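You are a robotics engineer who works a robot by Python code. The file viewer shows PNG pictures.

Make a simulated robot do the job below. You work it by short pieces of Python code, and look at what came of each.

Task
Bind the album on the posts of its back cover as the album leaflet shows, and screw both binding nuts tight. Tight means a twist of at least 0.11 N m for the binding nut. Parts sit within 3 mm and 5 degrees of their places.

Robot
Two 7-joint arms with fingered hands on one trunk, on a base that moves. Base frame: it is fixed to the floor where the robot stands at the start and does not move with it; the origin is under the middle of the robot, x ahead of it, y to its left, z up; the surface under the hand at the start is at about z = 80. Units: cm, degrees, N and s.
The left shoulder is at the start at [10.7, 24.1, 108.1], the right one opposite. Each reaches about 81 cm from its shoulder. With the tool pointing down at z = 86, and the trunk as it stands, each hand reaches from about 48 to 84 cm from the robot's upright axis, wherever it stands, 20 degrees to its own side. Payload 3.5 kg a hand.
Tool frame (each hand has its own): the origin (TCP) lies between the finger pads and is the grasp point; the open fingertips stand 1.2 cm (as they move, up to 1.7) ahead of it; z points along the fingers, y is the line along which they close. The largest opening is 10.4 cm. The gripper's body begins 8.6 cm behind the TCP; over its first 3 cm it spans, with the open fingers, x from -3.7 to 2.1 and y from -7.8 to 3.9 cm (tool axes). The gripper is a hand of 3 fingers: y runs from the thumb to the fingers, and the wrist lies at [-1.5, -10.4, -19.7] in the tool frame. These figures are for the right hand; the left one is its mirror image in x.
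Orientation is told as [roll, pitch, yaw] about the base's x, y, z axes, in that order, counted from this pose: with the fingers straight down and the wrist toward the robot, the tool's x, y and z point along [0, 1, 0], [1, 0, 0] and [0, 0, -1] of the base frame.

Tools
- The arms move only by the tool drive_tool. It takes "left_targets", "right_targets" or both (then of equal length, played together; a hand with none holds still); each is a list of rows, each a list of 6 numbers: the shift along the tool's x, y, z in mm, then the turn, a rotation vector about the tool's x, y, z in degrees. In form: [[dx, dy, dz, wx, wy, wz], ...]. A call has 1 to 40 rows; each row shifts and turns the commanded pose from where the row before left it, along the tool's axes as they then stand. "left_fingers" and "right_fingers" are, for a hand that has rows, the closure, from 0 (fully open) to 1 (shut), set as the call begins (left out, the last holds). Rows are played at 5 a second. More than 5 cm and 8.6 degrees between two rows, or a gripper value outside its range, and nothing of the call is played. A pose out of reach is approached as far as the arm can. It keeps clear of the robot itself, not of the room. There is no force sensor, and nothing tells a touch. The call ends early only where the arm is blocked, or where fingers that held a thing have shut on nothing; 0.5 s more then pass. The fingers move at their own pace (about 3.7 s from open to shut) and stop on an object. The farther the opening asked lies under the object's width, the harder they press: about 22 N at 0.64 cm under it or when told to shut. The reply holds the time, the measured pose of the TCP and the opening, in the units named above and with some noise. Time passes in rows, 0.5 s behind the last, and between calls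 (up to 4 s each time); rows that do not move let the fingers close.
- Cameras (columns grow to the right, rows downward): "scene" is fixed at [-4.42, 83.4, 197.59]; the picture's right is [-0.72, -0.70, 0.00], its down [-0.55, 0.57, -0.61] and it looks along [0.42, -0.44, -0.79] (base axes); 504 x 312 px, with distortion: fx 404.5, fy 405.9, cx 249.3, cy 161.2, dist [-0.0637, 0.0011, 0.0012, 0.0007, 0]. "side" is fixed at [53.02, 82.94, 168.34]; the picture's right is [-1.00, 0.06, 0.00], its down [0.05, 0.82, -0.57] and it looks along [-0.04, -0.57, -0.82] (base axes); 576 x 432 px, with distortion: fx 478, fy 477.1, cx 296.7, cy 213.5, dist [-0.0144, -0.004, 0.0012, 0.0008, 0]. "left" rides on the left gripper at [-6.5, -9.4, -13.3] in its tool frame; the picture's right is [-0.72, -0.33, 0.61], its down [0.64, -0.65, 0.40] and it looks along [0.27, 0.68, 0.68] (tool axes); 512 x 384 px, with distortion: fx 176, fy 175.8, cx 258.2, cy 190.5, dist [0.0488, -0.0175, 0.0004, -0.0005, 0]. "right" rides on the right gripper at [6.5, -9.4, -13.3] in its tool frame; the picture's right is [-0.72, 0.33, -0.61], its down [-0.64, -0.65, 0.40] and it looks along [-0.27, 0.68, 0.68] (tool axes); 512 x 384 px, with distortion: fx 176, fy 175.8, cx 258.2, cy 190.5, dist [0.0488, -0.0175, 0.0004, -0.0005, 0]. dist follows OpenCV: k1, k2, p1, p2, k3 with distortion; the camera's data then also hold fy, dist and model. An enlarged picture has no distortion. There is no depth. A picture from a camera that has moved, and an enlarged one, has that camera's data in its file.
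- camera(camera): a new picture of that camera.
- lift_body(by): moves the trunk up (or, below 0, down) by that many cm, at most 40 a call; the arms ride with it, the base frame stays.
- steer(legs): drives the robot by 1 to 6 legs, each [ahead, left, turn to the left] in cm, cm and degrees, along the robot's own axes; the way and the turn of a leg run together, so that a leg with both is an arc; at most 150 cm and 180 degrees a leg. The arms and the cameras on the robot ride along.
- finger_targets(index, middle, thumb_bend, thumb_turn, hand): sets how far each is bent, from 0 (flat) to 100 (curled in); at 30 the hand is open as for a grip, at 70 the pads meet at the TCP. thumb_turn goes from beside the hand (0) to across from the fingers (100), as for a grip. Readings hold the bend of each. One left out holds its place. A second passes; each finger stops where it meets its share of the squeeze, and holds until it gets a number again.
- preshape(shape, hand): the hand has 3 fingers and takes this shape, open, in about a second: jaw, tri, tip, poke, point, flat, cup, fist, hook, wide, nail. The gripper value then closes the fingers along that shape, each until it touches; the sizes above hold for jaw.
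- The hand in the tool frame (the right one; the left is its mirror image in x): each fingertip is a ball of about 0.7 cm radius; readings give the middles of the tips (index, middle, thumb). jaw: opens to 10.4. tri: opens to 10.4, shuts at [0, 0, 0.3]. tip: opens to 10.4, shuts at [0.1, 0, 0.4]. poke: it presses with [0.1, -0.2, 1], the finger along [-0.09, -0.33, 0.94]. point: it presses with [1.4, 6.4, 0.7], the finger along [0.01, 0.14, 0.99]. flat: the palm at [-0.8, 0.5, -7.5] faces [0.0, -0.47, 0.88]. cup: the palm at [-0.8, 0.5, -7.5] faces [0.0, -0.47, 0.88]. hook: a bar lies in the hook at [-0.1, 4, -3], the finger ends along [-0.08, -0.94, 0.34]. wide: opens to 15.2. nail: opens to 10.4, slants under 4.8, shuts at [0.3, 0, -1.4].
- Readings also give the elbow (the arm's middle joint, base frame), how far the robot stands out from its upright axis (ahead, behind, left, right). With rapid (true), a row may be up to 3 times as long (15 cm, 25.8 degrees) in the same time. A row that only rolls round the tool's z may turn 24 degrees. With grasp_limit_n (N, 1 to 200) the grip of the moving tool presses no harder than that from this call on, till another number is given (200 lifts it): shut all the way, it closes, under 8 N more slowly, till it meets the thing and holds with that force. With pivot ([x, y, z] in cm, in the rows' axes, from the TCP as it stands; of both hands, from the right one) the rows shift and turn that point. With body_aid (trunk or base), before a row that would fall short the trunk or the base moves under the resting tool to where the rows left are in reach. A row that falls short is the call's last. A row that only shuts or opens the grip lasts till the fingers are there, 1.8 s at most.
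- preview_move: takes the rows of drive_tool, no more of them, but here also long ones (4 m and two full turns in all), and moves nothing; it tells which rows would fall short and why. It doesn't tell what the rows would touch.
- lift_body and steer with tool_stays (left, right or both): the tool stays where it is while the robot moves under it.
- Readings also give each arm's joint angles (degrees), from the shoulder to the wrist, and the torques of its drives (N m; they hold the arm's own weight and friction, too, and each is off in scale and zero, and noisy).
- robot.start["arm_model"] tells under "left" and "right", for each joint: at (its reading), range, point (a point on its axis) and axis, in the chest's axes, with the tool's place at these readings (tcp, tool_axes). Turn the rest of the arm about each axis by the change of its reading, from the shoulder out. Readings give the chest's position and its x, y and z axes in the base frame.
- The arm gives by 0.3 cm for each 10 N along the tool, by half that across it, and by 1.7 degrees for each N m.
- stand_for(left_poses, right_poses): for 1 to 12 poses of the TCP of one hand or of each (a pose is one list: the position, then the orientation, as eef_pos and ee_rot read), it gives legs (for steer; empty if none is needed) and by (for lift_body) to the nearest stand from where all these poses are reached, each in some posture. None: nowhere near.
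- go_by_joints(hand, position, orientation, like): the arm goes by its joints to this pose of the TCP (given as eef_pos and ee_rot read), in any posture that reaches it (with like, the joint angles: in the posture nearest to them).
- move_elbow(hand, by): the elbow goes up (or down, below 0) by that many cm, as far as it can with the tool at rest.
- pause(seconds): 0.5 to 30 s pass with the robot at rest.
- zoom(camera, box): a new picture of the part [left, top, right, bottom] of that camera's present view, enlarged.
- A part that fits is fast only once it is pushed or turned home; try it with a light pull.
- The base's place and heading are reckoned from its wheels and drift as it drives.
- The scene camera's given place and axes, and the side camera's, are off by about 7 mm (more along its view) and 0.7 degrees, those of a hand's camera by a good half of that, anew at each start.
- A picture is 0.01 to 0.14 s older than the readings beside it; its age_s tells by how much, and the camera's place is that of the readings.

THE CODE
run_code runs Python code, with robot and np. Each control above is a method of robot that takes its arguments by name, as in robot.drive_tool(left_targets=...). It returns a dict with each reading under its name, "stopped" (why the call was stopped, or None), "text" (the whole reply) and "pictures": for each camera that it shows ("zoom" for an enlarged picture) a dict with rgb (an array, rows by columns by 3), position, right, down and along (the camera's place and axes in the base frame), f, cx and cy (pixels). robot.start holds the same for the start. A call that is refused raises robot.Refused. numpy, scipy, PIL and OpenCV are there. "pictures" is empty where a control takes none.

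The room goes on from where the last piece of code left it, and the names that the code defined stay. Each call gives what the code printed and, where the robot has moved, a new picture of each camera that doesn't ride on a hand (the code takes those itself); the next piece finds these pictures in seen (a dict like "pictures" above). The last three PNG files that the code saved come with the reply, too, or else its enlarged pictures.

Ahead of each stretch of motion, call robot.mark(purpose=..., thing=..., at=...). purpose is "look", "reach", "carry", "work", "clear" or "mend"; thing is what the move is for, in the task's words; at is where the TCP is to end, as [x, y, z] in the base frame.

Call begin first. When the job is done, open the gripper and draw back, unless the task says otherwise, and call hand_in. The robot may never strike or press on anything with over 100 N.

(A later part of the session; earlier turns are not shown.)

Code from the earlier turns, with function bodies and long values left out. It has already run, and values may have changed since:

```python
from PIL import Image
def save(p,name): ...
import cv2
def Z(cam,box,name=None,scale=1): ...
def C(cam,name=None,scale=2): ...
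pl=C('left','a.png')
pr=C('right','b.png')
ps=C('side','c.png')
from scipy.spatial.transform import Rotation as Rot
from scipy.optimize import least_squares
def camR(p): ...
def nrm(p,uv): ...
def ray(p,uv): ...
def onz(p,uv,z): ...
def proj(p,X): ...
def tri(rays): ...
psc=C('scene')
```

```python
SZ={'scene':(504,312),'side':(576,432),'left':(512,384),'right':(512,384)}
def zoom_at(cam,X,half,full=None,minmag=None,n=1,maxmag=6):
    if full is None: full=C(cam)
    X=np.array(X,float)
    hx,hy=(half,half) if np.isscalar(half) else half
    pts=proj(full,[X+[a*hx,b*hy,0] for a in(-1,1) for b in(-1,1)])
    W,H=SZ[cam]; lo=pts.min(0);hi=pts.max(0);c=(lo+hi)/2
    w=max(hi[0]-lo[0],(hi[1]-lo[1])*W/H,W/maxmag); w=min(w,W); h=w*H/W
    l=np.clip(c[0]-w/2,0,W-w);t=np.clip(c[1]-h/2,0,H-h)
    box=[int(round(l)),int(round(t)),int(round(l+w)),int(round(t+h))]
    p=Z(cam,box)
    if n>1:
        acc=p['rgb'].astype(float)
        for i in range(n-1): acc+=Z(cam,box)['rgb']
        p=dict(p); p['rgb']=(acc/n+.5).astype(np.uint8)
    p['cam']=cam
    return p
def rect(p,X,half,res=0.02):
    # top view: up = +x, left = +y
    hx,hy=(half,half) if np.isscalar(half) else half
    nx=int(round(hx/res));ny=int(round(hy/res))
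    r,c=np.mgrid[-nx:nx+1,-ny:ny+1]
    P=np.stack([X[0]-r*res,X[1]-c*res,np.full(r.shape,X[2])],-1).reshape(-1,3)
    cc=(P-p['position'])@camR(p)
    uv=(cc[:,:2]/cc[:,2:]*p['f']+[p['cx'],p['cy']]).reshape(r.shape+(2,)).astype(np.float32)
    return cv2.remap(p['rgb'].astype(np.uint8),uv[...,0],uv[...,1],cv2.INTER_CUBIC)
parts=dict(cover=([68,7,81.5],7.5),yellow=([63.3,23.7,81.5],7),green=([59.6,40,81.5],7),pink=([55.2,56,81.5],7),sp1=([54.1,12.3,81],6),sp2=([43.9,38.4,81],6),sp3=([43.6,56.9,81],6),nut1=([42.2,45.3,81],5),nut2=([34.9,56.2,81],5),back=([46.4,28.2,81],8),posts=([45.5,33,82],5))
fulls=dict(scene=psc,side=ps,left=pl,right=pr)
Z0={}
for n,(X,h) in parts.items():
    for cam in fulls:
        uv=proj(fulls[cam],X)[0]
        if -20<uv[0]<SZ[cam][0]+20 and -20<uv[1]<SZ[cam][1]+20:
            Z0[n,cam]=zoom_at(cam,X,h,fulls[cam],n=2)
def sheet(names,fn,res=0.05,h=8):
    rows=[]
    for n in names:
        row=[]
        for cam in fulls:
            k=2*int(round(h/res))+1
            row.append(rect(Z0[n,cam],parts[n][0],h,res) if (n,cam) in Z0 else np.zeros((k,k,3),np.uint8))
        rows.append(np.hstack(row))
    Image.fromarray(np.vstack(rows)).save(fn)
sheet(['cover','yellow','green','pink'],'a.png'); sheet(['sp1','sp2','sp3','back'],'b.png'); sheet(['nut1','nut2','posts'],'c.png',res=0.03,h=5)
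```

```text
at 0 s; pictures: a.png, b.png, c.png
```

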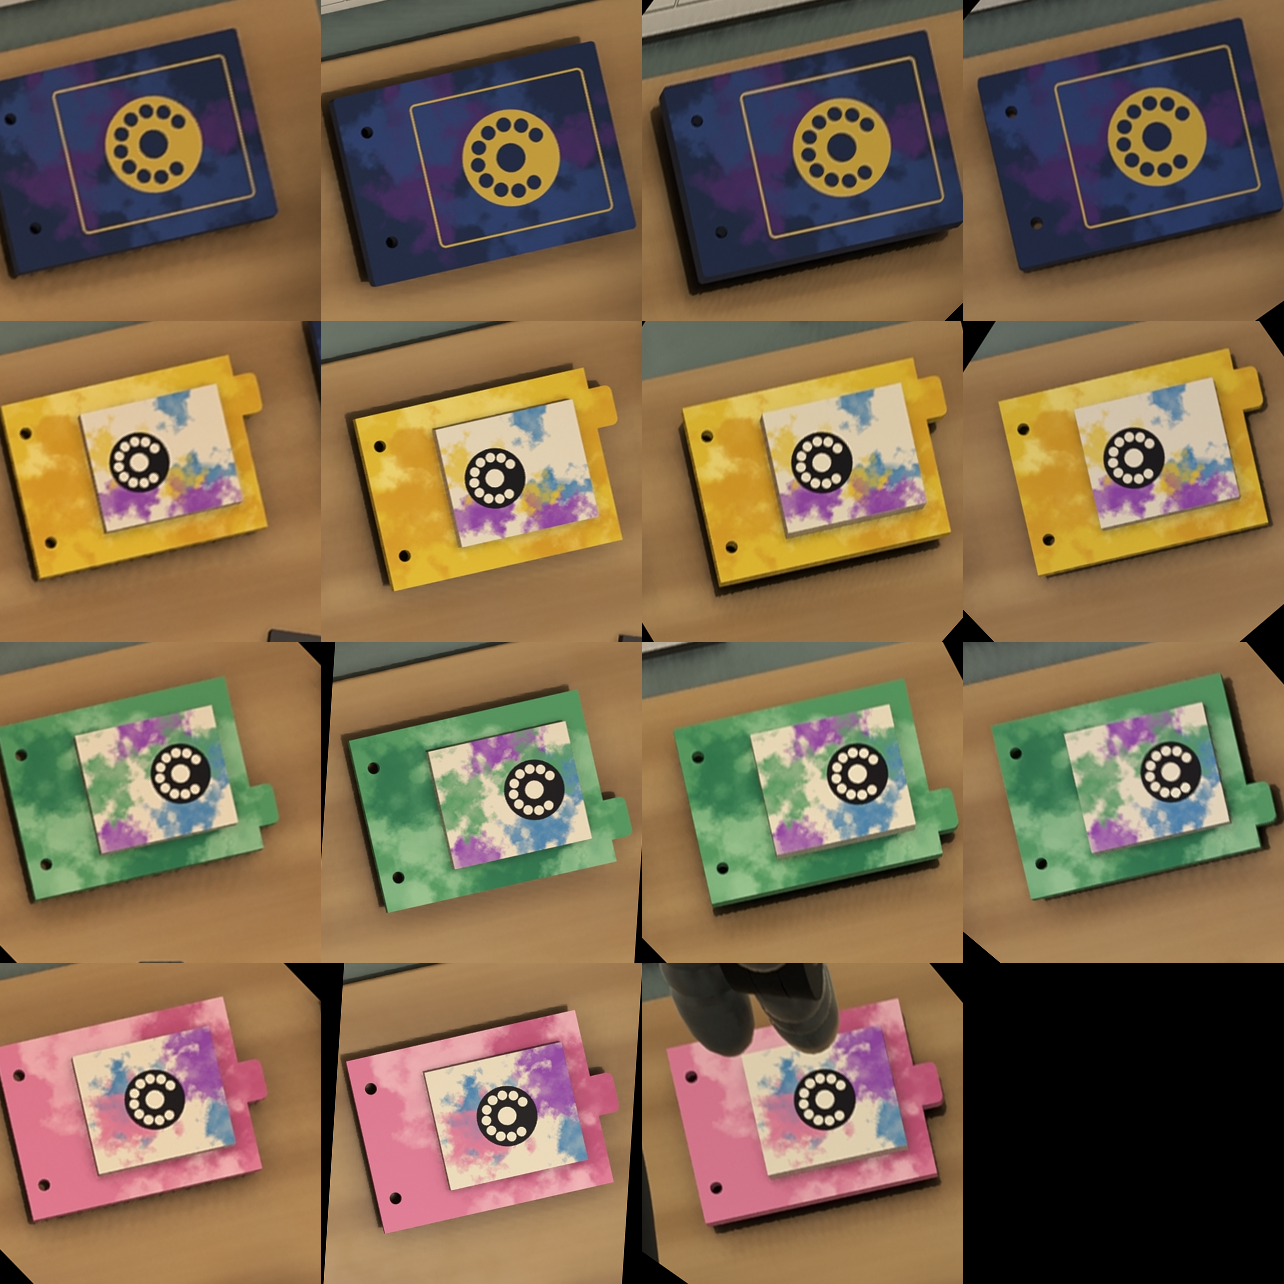

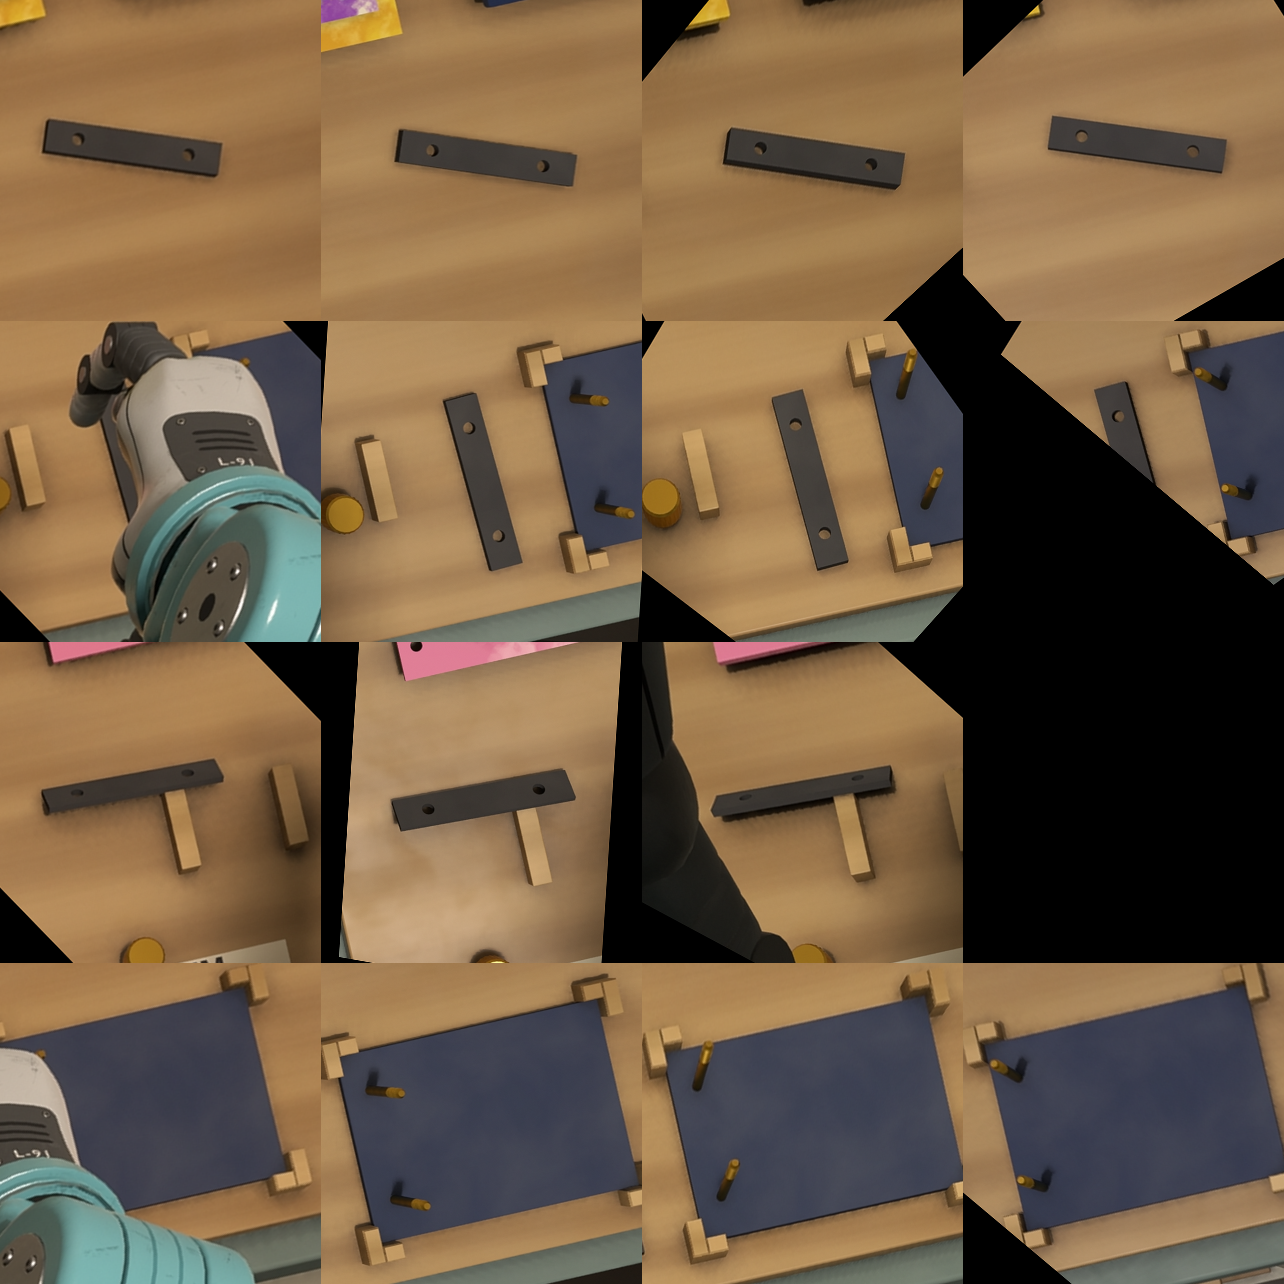

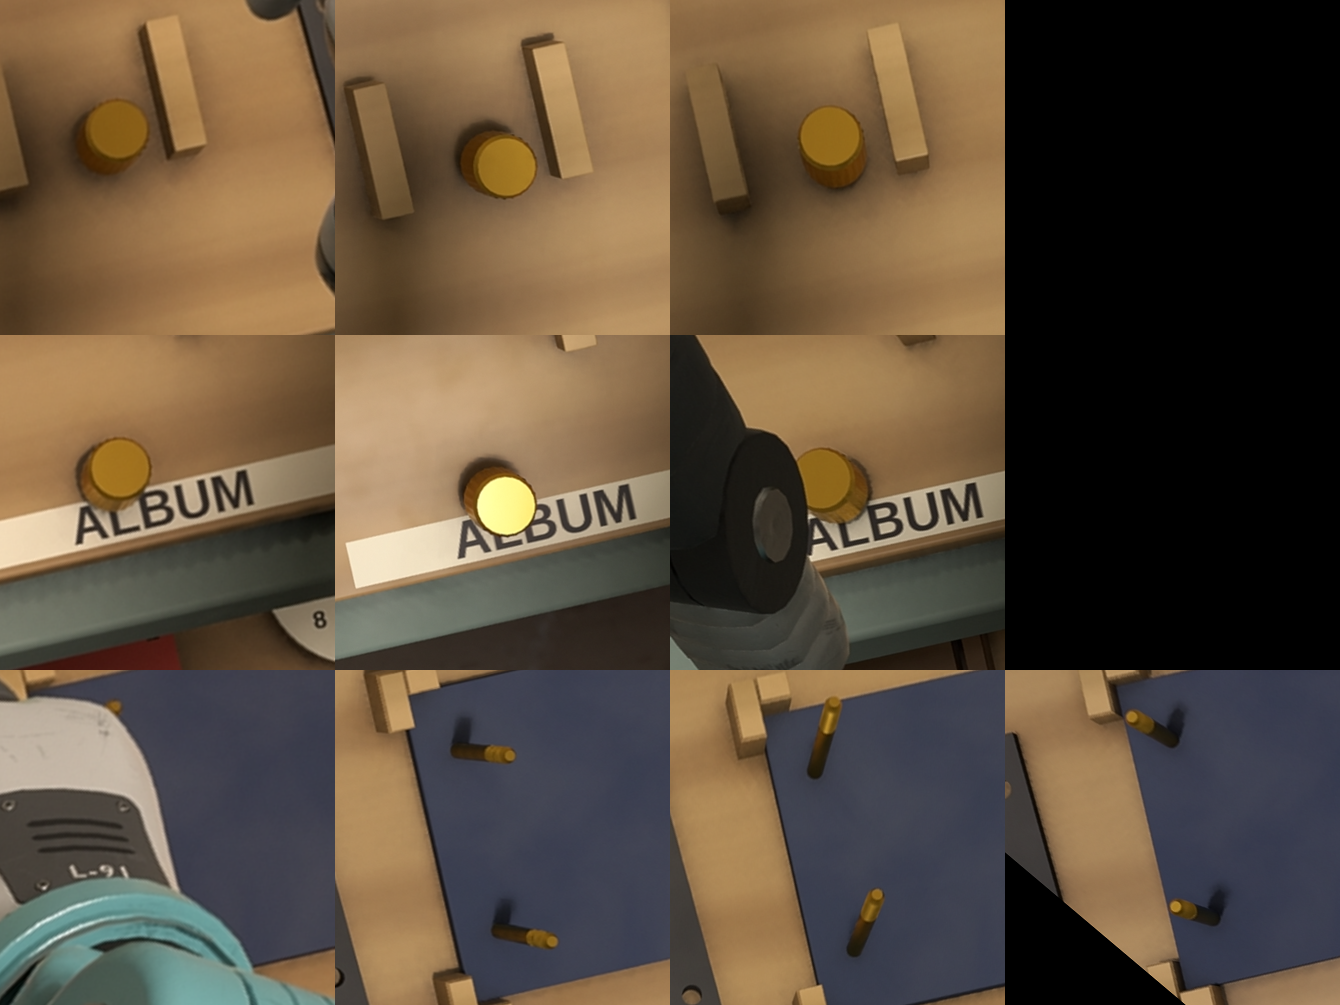

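```python
def gray(im): return cv2.cvtColor(im,cv2.COLOR_RGB2GRAY).astype(np.float32)
def match(pref,Xref,p,Xg,half=1.0,search=2.0,res=0.02):
    T=gray(rect(pref,Xref,half,res)); I=gray(rect(p,Xg,half+search,res))
    T=cv2.GaussianBlur(T,(0,0),1.5);I=cv2.GaussianBlur(I,(0,0),1.5)
    R=cv2.matchTemplate(I,T,cv2.TM_CCOEFF_NORMED); _,m,_,(c,r)=cv2.minMaxLoc(R)
    def sub(a,b,c): return 0.5*(a-c)/(a-2*b+c)
    rr,cc=r,c
    if 0<r<R.shape[0]-1 and 0<c<R.shape[1]-1:
        rr=r+sub(*R[r-1:r+2,c]);cc=c+sub(*R[r,c-1:c+2])
    n=(R.shape[0]-1)/2
    X=np.array([Xg[0]-(rr-n)*res,Xg[1]-(cc-n)*res,Xg[2]])
    return proj(p,X)[0],m
def sx(n,col,row,res=0.05,k=321):
    X=parts[n][0]; c=(k-1)/2
    return np.array([X[0]-(row%k-c)*res,X[1]-(col%k-c)*res,X[2]])
feats={'dial_c':('cover',sx('cover',511,158),2),'fr1':('cover',sx('cover',413,107),.6),'fr2':('cover',sx('cover',581,70),.6),'fr3':('cover',sx('cover',611,208),.6),'fr4':('cover',sx('cover',443,245),.6),
'dial_y':('yellow',sx('yellow',495,478),1.5),'dial_g':('green',sx('green',534,790),1.5),'dial_p':('pink',sx('pink',507,1116),1.5),
'lab':('nut2',sx('nut2',605,508,.03,335),.6),'nut1':('nut1',sx('nut1',503,166,.03,335),1.05)}
OBS=[]
for fn,(n,X,h) in feats.items():
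    s=''
    for cam in fulls:
        if (n,cam) not in Z0: continue
        p=Z0[n,cam]; p['shot']=cam+'0'
        if fn=='nut1': continue
        uv,m=match(Z0[n,'side'],X,p,X,h)
        s+=f' {cam}:{m:.2f}'
        if m>0.8: OBS.append((fn,p,uv))
    print(fn,s)
for k in Z0: Z0[k]['shot']=k[1]+'0'
def crop(p,uv,half=30,s=6,marks=()):
    u,v=uv; M=np.array([[1/s,0,u-half],[0,1/s,v-half]])
    im=cv2.warpAffine(p['rgb'].astype(np.uint8),M,(2*half*s,2*half*s),flags=cv2.INTER_CUBIC|cv2.WARP_INVERSE_MAP)
    for m in marks:
        q=(int(round((m[0]-u+half)*s)),int(round((m[1]-v+half)*s))); cv2.drawMarker(im,q,(255,0,0),cv2.MARKER_CROSS,7,1)
    return im
man={}
for fn,n,pts in [('ptF','posts',dict(side=(509,756),left=(834,704),right=(1133,717))),('ptN','posts',dict(side=(552,941),left=(877,895),right=(1177,907))),('nut1','nut1',dict(scene=(117,129),side=(503,166),left=(830,136)))]:
    for cam,(c,r) in pts.items():
        man[fn,cam]=(Z0[n,cam],proj(Z0[n,cam],sx(n,c,r,.03,335))[0])
ims=[crop(p,uv,15 if k[0]!='nut1' else 36,12 if k[0]!='nut1' else 5,[uv]) for k,(p,uv) in man.items()]
Image.fromarray(np.vstack([np.hstack(ims[i:i+3]) for i in (0,3,6)])).save('a.png')
```

```text
dial_c  scene:0.99 side:1.00 left:0.99 right:0.99
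fr1  scene:0.98 side:1.00 left:0.98 right:0.98
fr2  scene:0.97 side:1.00 left:0.97 right:0.98
fr3  scene:0.98 side:1.00 left:0.99 right:0.99
fr4  scene:0.98 side:1.00 left:0.99 right:0.99
dial_y  scene:0.99 side:1.00 left:0.98 right:0.99
dial_g  scene:0.99 side:1.00 left:0.98 right:0.98
dial_p  scene:0.99 side:1.00 left:0.98
lab  scene:1.00 side:1.00 left:1.00
nut1
at 0 s; pictures: a.png
```

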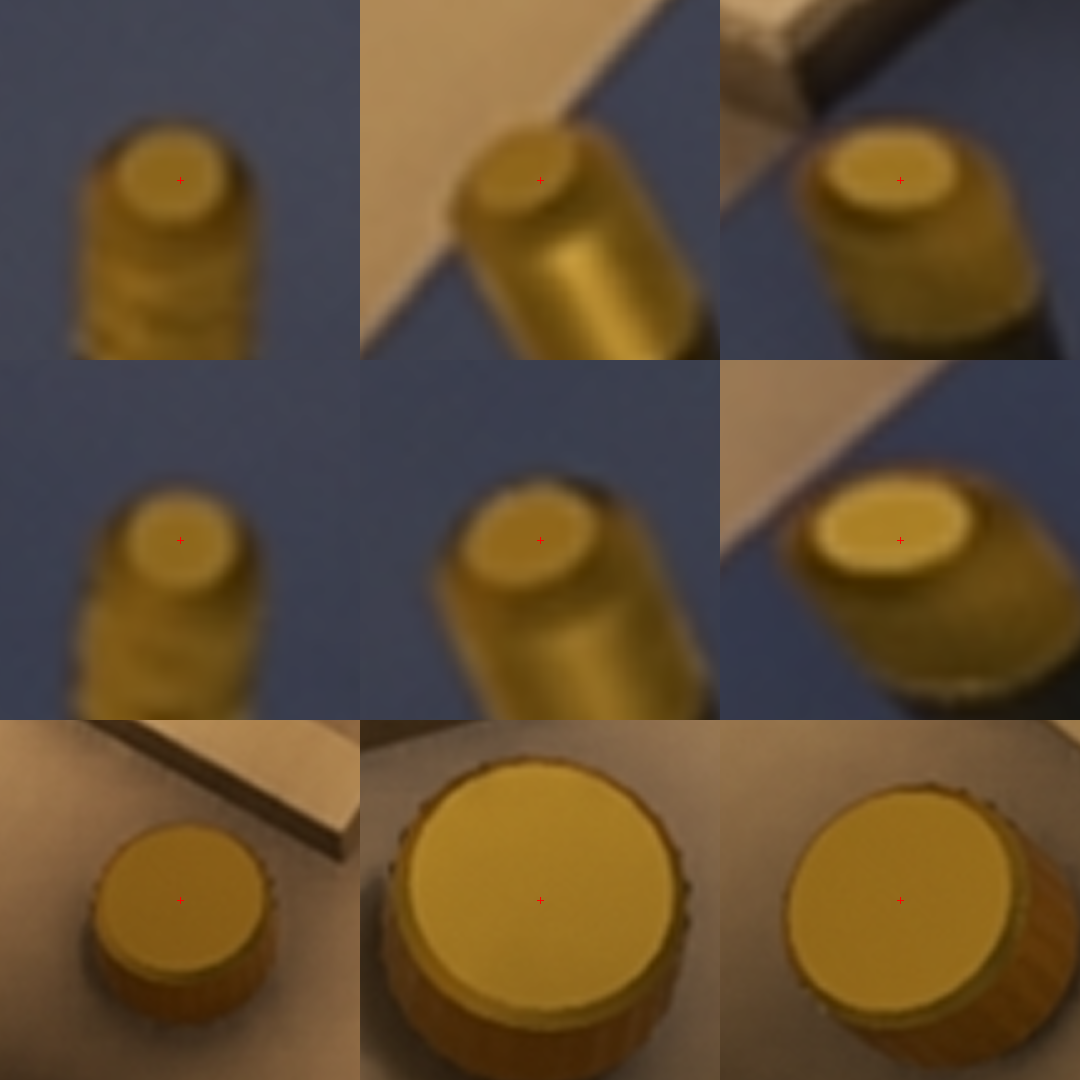

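```python
offs={('ptF','side'):(-8,-7),('ptF','left'):(-17,-9),('ptF','right'):(-8,-13),('ptN','side'):(1,0),('ptN','left'):(-11,-6),('ptN','right'):(-7,-14),('nut1','scene'):(1,-3),('nut1','side'):(2,-14),('nut1','left'):(0,1)}
for k,(p,uv) in man.items(): OBS.append((k[0],p,uv+np.array(offs[k])/(12 if k[0]!='nut1' else 5)))
for cam in ('left','right'):
    P=np.array([Z0[k]['position'] for k in Z0 if k[1]==cam]); Rs=Rot.from_matrix([camR(Z0[k]) for k in Z0 if k[1]==cam])
    print(cam,P.mean(0),P.std(0),(Rs*Rs.mean().inv()).as_rotvec(degrees=True).std(0))
r=robot.camera(camera='left'); print(r['text']); print(r.keys())
r=robot.camera(camera='left'); print(r['left_eef_pos'],r['left_ee_rot'],r['left_fingertips'])
```

```text
left [ 22.05  40.65 116.66] [0. 0. 0.] [0. 0. 0.]
right [ 37.2   14.39 126.43] [0. 0. 0.] [0. 0. 0.]
taken
dict_keys(['stopped', 'text', 'taken', 'pictures'])
Traceback (most recent call last):
  File "code9", line 8, in <module>
    r=robot.camera(camera='left'); print(r['left_eef_pos'],r['left_ee_rot'],r['left_fingertips'])
                                         ~^^^^^^^^^^^^^^^^
KeyError: 'left_eef_pos'
at 0 s; pictures: none, as the robot has not moved
```

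```python
CAMS=['scene','side','left','right']
CC={c:np.zeros(6) for c in CAMS}; SH={}; PTS={}
def corr(p,CC_=None,SH_=None):
    CC_=CC if CC_ is None else CC_; SH_=SH if SH_ is None else SH_
    if '_R' not in p: p['_R']=camR(p)
    c=CC_[p['cam']]; R=p['_R']; o=np.array(p['position'],float)+R@c[:3]; R=R@Rot.from_rotvec(np.radians(c[3:6])).as_matrix()
    s=SH_.get(p.get('shot'))
    if s is not None:
        Q=Rot.from_rotvec(np.radians(s[3:])).as_matrix(); piv=o+R[:,2]*17; o=piv+Q@(o-piv)+s[:3]; R=Q@R
    q=dict(p); q.update(position=o,right=R[:,0],down=R[:,1],along=R[:,2]); q['_R']=R; q['cam']='done'
    return q
CC['done']=np.zeros(6)
def pj(q,X):
    c=(np.asarray(X)-q['position'])@q['_R']; return c[...,:2]/c[...,2:]*q['f']+[q['cx'],q['cy']]
EXTRA=[]
def BA(verbose=True,sig=0.4):
    names=sorted({o[0] for o in OBS}); names=[n for n in names if len({o[1]['shot'] for o in OBS if o[0]==n})>1]
    obs=[o for o in OBS if o[0] in names]
    shots=sorted({o[1]['shot'] for o in obs if o[1]['cam'] in('left','right')})
    for n in names:
        if n not in PTS: PTS[n]=tri([ray(corr(p),uv) for m,p,uv in obs if m==n])[0]
    pics={}
    for n,p,uv in obs: pics.setdefault(id(p),(p,[],[])); pics[id(p)][1].append(names.index(n)); pics[id(p)][2].append(uv)
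    x0=np.concatenate([CC[c] for c in CAMS]+[SH.get(s,np.zeros(6)) for s in shots]+[PTS[n] for n in names])
    def un(x):
        return {c:x[6*i:6*i+6] for i,c in enumerate(CAMS)},{s:x[24+6*i:30+6*i] for i,s in enumerate(shots)},x[24+6*len(shots):].reshape(-1,3)
    def res(x):
        cc,sh,P=un(x); r=[]; cache={}
        for p,idx,uv in pics.values():
            if p['shot'] not in cache: cache[p['shot']]=corr(p,cc,sh)
            q=cache[p['shot']]; c=(P[idx]-q['position'])@q['_R']
            r.append(((c[:,:2]/c[:,2:]*p['f']+[p['cx'],p['cy']]-np.array(uv))/sig/p.get('w',1)).ravel())
        for c in CAMS: r.append(cc[c]/(np.array([.4,.4,.7,.4,.4,.4])*(1 if c in('scene','side') else .55)))
        for s in shots: r.append(sh[s]/np.array([.04,.04,.04,.08,.08,.08]))
        D=dict(zip(names,P))
        for e in EXTRA: r.append(np.atleast_1d(e(D,cc,sh)))
        return np.concatenate(r)
    s=least_squares(res,x0,loss='soft_l1',f_scale=2.5)
    cc,sh,P=un(s.x); CC.update(cc); SH.update(sh); PTS.update(zip(names,P))
    cov=np.linalg.pinv(s.jac.T@s.jac); sd=un(np.sqrt(np.diag(cov)))
    if verbose:
        for c in CAMS: print(c,CC[c],sd[0][c])
        for k in shots: print(k,SH[k])
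        for i,n in enumerate(names): print(n,PTS[n],sd[2][i],[(p['shot'],round(float(np.linalg.norm(pj(corr(p),PTS[n])-uv)),1)) for m,p,uv in obs if m==n])
EXTRA.append(lambda D,cc,sh:np.array([D['dial_y'][2]-D['dial_g'][2],D['dial_y'][2]-D['dial_p'][2],D['ptF'][2]-D['ptN'][2]]+[D['dial_c'][2]-D['fr%d'%i][2] for i in(1,2,3,4)])/.01)
BA()
```

```text
scene [ 0.544  0.006 -0.057  0.375  0.335  0.013] [0.317 0.283 0.495 0.116 0.14  0.149]
side [-0.2   -0.013 -0.237  0.045 -0.131  0.074] [0.28  0.218 0.364 0.09  0.152 0.139]
left [-0.148 -0.06   0.244 -0.114  0.096 -0.154] [0.172 0.164 0.227 0.131 0.126 0.117]
right [-0.086  0.091 -0.02  -0.169 -0.162  0.122] [0.182 0.174 0.241 0.155 0.153 0.136]
left0 [ 0.005  0.003  0.002 -0.02   0.019  0.017]
right0 [-0.003  0.    -0.003  0.016  0.02  -0.015]
dial_c [68.568  5.432 81.701] [0.335 0.258 0.333] [('scene0', 0.1), ('side0', 0.0), ('left0', 0.0), ('right0', 0.1)]
dial_g [60.627 37.446 81.893] [0.285 0.182 0.327] [('scene0', 0.0), ('side0', 0.1), ('left0', 0.0), ('right0', 0.2)]
dial_p [55.983 54.782 81.895] [0.267 0.201 0.327] [('scene0', 0.2), ('side0', 0.0), ('left0', 0.2)]
dial_y [63.885 23.107 81.895] [0.302 0.2   0.327] [('scene0', 0.1), ('side0', 0.1), ('left0', 0.2), ('right0', 0.1)]
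fr1 [71.123 10.341 81.702] [0.342 0.242 0.333] [('scene0', 0.1), ('side0', 0.1), ('left0', 0.1), ('right0', 0.1)]
fr2 [72.979  1.911 81.701] [0.357 0.277 0.334] [('scene0', 0.1), ('side0', 0.0), ('left0', 0.0), ('right0', 0.1)]
fr3 [66.066  0.421 81.7  ] [0.328 0.277 0.334] [('scene0', 0.1), ('side0', 0.1), ('left0', 0.1), ('right0', 0.1)]
fr4 [64.208  8.848 81.701] [0.313 0.242 0.333] [('scene0', 0.0), ('side0', 0.1), ('left0', 0.1), ('right0', 0.1)]
lab [35.034 52.931 80.587] [0.219 0.188 0.33 ] [('scene0', 0.2), ('side0', 0.1), ('left0', 0.1)]
nut1 [42.731 45.486 81.877] [0.23  0.175 0.324] [('scene0', 0.5), ('side0', 0.1), ('left0', 0.2)]
ptF [48.466 33.579 83.577] [0.245 0.172 0.317] [('side0', 0.2), ('left0', 0.1), ('right0', 0.1)]
ptN [42.982 32.331 83.576] [0.231 0.17  0.317] [('side0', 0.1), ('left0', 0.1), ('right0', 0.1)]
at 0 s; pictures: none, as the robot has not moved
```

```python
def cz(n,cam): return corr(Z0[n,cam])
def height(n,X,half,cams,zs):
    out=[]
    for z in zs:
        ims=[gray(rect(cz(n,c),[X[0],X[1],z],half,0.03)) for c in cams]
        ims=[cv2.GaussianBlur(i,(0,0),1.2)-cv2.GaussianBlur(i,(0,0),10) for i in ims]
        ims=[(i-i.mean())/i.std() for i in ims]
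        out.append(np.mean([np.mean(ims[i]*ims[j]) for i in range(len(ims)) for j in range(i)]))
    i=int(np.argmax(out)); return round(zs[i],3),round(out[i],2)
print('yellow top',height('yellow',[63,27.6],(1.8,.8),CAMS,np.arange(81,82,.02)))
print('green top',height('green',[59,44.2],(1.8,.8),CAMS,np.arange(81,82,.02)))
Image.fromarray(np.vstack([np.hstack([rect(cz('yellow',c),[63.7,23.7,81.6],(6.2,7.5),.025) for c in cs]) for cs in (CAMS[:2],CAMS[2:])])).save('a.png')
Image.fromarray(np.vstack([np.hstack([cv2.resize(Z0[n,'left']['rgb'],(768,576),interpolation=cv2.INTER_CUBIC) for n in ns]) for ns in (('green','sp3'),('posts','cover'))])).save('b.png')
Image.fromarray(np.vstack([cv2.resize(Z0['sp3',c]['rgb'],None,fx=2,fy=2,interpolation=cv2.INTER_CUBIC)[:,:1000] for c in ('scene','side')])).save('c.png')
```

```text
yellow top (np.float64(81.6), np.float32(0.99))
green top (np.float64(81.58), np.float32(0.99))
at 0 s; pictures: a.png, b.png, c.png
```

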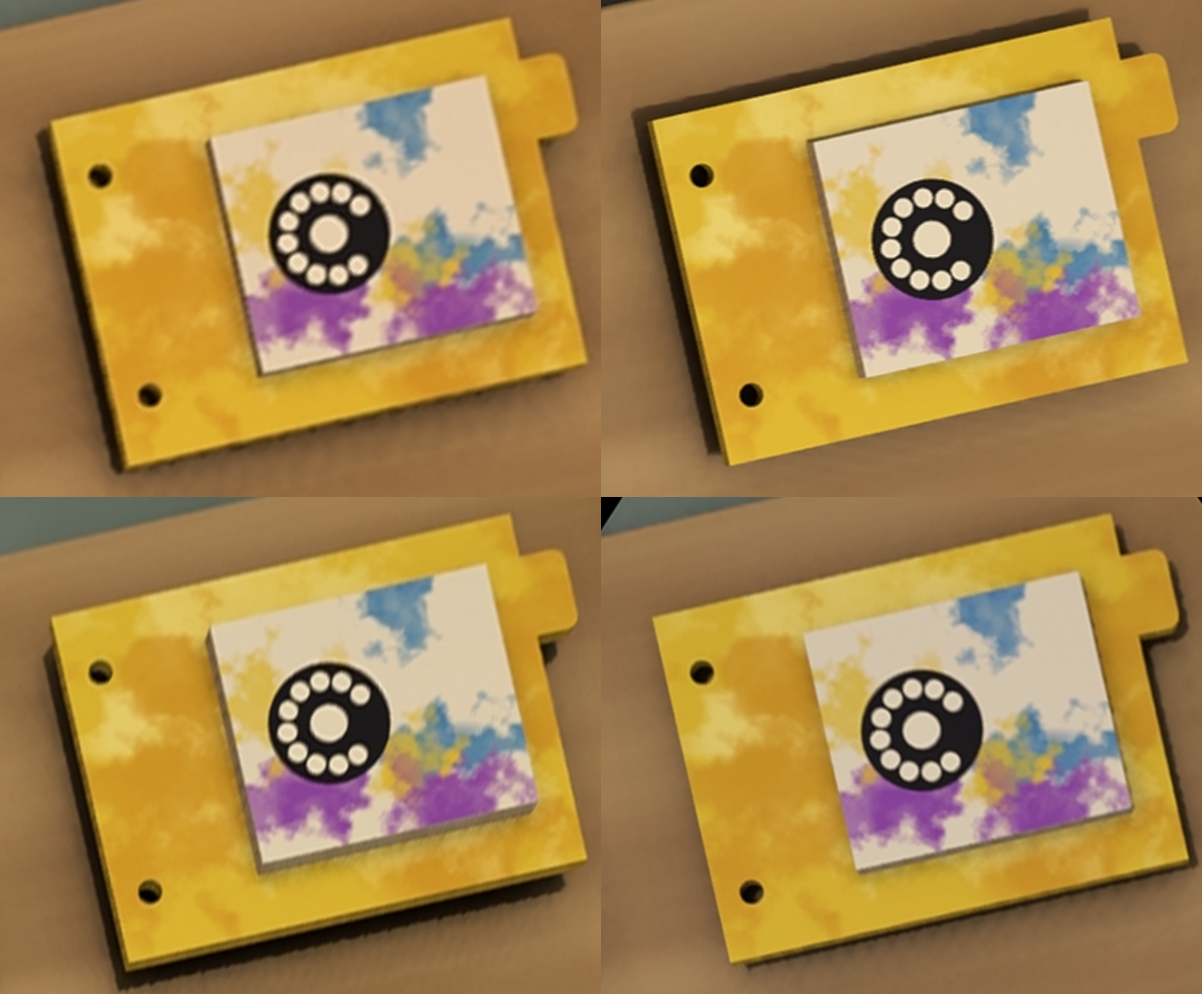

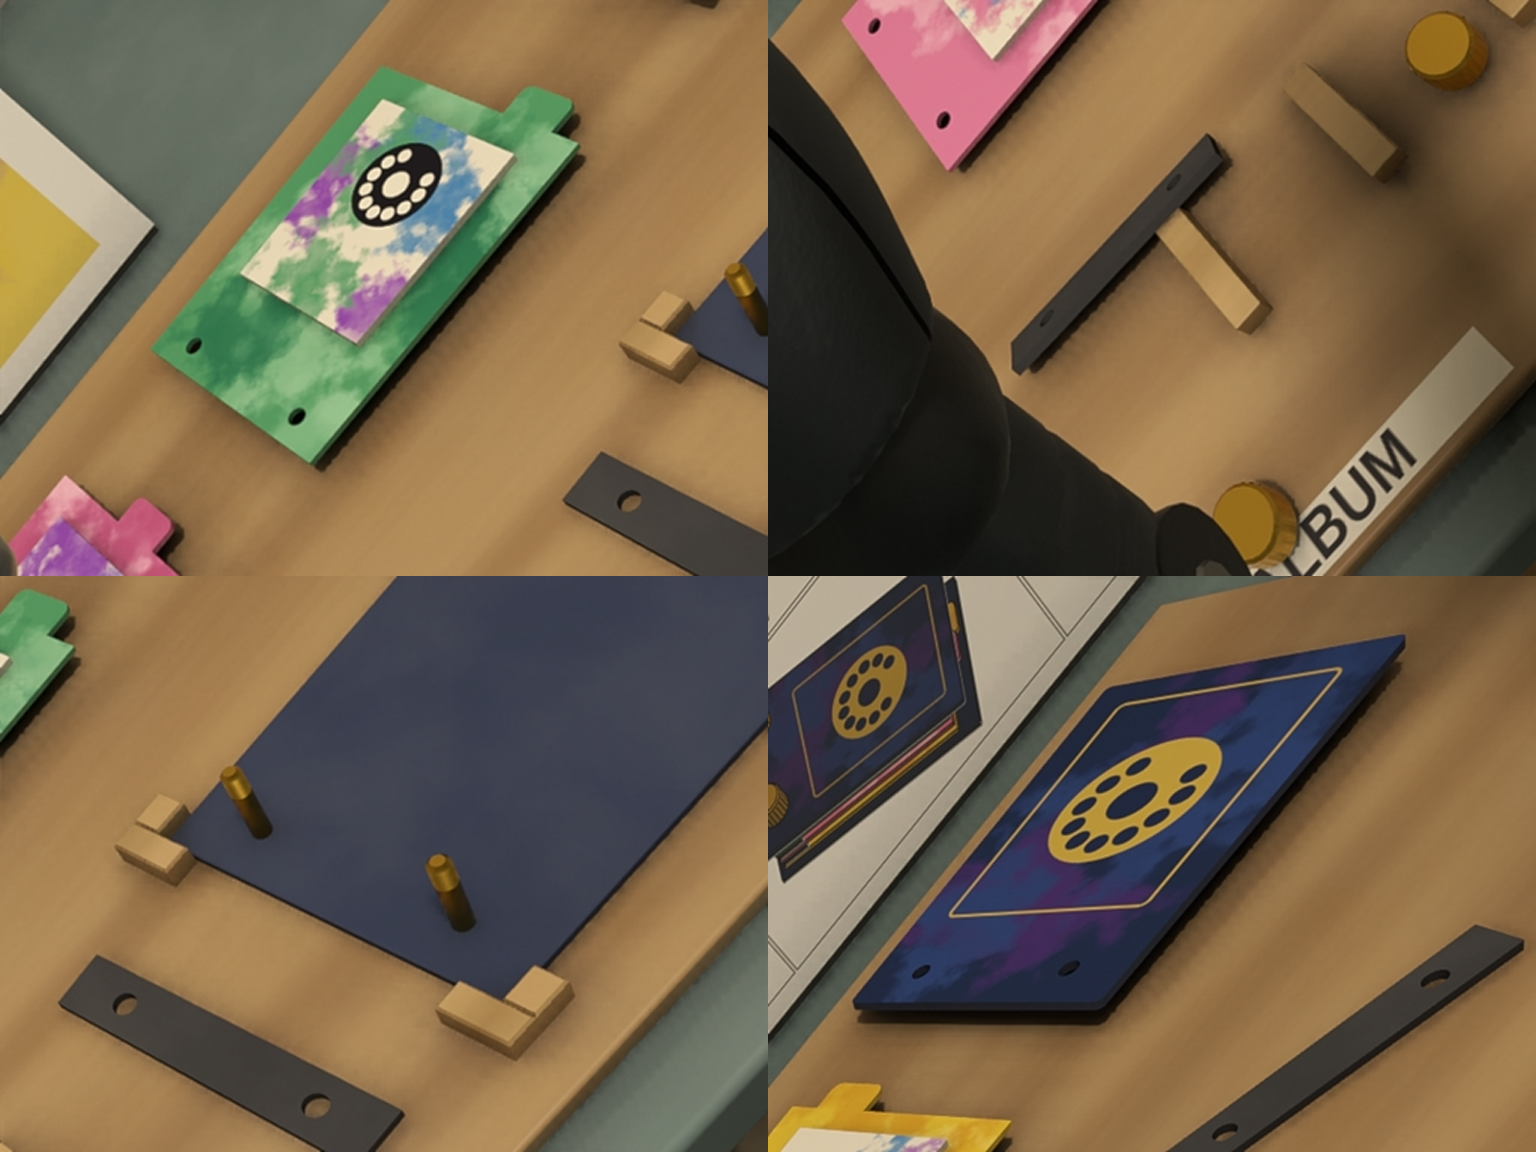

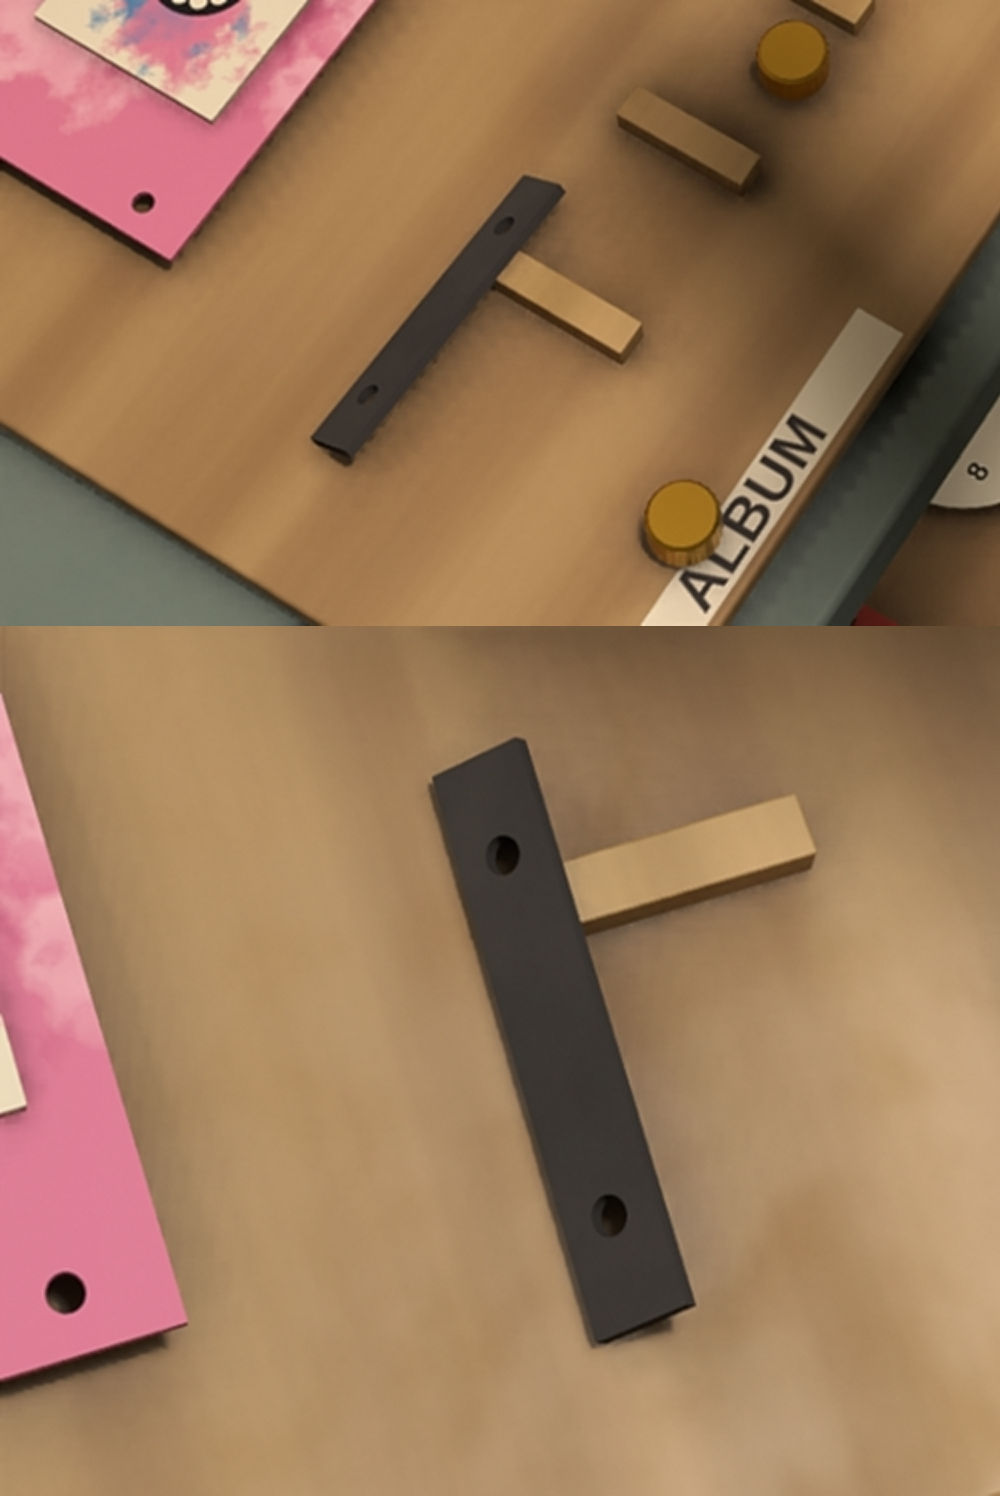

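```python
from scipy.ndimage import map_coordinates, gaussian_filter
from scipy.spatial import ConvexHull
def T_of(pos,R): T=np.eye(4);T[:3,:3]=R;T[:3,3]=pos;return T
def T6(v): return T_of(v[:3],Rot.from_euler('xyz',v[3:6],degrees=True).as_matrix())
def V6(T): return np.r_[T[:3,3],Rot.from_matrix(T[:3,:3]).as_euler('xyz',degrees=True)]
def ap(T,P): return np.asarray(P)@T[:3,:3].T+T[:3,3]
def samp(img,uv): return np.stack([map_coordinates(img[...,k],[uv[...,1],uv[...,0]],order=1,mode='nearest') for k in range(img.shape[2])],-1)
# part frame: origin on top face midway between holes, x along the holes (to the far post), z up
def boxpts(d): 
    L,W,t=d; return np.array([[a*L/2,b*W/2,-c*t] for a in(-1,1) for b in(-1,1) for c in(0,1)])
def fit_box(pics,v0,d0,free_d=False,ranges=(8,5,3,2.5),masks=None,draw=None,minc=12):
    v=np.array(v0,float);d=np.array(d0,float)
    ims=[p['rgb'].astype(float) for p in pics]
    for rg in ranges:
        data=[]
        for k,(p,im) in enumerate(zip(pics,ims)):
            uv=pj(p,ap(T6(v),boxpts(d))); h=ConvexHull(uv).vertices
            for i,j in zip(h,np.roll(h,-1)):
                e=uv[j]-uv[i];l=np.linalg.norm(e)
                if l<8: continue
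                n=np.array([e[1],-e[0]])/l
                for t in np.linspace(3/l,1-3/l,int(np.clip(l/4,2,24))):
                    q=uv[i]+t*e
                    if not(rg<q[0]<im.shape[1]-rg and rg<q[1]<im.shape[0]-rg): continue
                    if masks is not None and masks[k] is not None and masks[k][int(q[1]),int(q[0])]: continue
                    s=np.arange(-rg,rg+.01,.25); pr_=samp(im,q+s[:,None]*n); g=np.linalg.norm(pr_[6:]-pr_[:-6],axis=1); m=np.argmax(g)
                    if g[m]<minc or m==0 or m==len(g)-1: continue
                    w=np.clip(g-0.6*g[m],0,None)*(abs(np.arange(len(g))-m)<7)
                    data.append((k,i,j,q+n*(w@s[3:-3]/w.sum())))
        K=np.array([x[0] for x in data]);I=np.array([x[1] for x in data]);J=np.array([x[2] for x in data]);Q=np.array([x[3] for x in data])
        def res(x):
            dd=x[6:] if free_d else d
            U=np.array([pj(p,ap(T6(x),boxpts(dd))) for p in pics]); a=U[K,I];e=U[K,J]-a
            return np.r_[((Q-a)[:,0]*e[:,1]-(Q-a)[:,1]*e[:,0])/np.linalg.norm(e,axis=1),(x[:6]-v0)/np.array([2,2,2,20,20,20])]
        s=least_squares(res,np.r_[v,d] if free_d else v,loss='cauchy',f_scale=.5); v=s.x[:6]
        if free_d: d=s.x[6:]
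    if draw:
        out=[]
        for k,p in enumerate(pics):
            uv=pj(p,ap(T6(v),boxpts(d))); c=uv.mean(0); hf=np.abs(uv-c).max()*1.2; sc=300/hf
            im=cv2.warpAffine(p['rgb'].astype(np.uint8),np.array([[1/sc,0,c[0]-hf],[0,1/sc,c[1]-hf]]),(600,600),flags=cv2.INTER_CUBIC|cv2.WARP_INVERSE_MAP)
            f=lambda q:tuple(int(round(a)) for a in (q-c+hf)*sc)
            for q in uv: cv2.circle(im,f(q),2,(255,0,0),-1)
            for q in Q[K==k]: cv2.circle(im,f(q),1,(0,255,0),-1)
            for sg in(-1,1):
                for a in np.arange(0,6.28,.5): cv2.circle(im,f(pj(p,ap(T6(v),[sg*HP+.3*np.cos(a),.3*np.sin(a),0]))),1,(0,255,255),-1)
            out.append(im)
        if len(out)==4: out=[np.vstack(out[:2]),np.vstack(out[2:])]
        Image.fromarray(np.hstack(out)).save(draw)
    return v,d,round(float(np.median(abs(s.fun[:-6]))),2),len(data)
HP=np.linalg.norm(PTS['ptF']-PTS['ptN'])/2; print(HP,np.degrees(np.arctan2(*(PTS['ptF']-PTS['ptN'])[1::-1])))
o1=fit_box([cz('sp1',c) for c in CAMS],[54.5,12.3,80.8,0,0,82],[8.8,1.6,.2],True,(12,8,5,3,2.5),draw='a.png');print(o1)
o2=fit_box([cz('sp2',c) for c in ('side','left')],[44.2,38.2,80.8,0,0,15],[8.8,1.6,.2],True,(12,8,5,3,2.5),draw='b.png');print(o2)
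o3=fit_box([cz('sp3',c) for c in CAMS[:3]],[44.1,56.8,81.2,30,0,100],o1[1],False,(12,8,5,3,2.5),draw='c.png');print(o3)
```

```text
2.8120607052556803 12.827407690391679
(array([54.67 , 11.682, 80.867,  0.493,  0.068, 81.911]), array([8.835, 1.626, 0.272]), 0.12, 254)
(array([44.299, 38.106, 80.812, -0.398,  0.305, 15.138]), array([8.909, 1.621, 0.242]), 0.11, 135)
(array([ 44.209,  56.845,  81.273,  33.482,  -0.127, 100.21 ]), array([8.835, 1.626, 0.272]), 0.11, 151)
at 0 s; pictures: a.png, b.png, c.png
```

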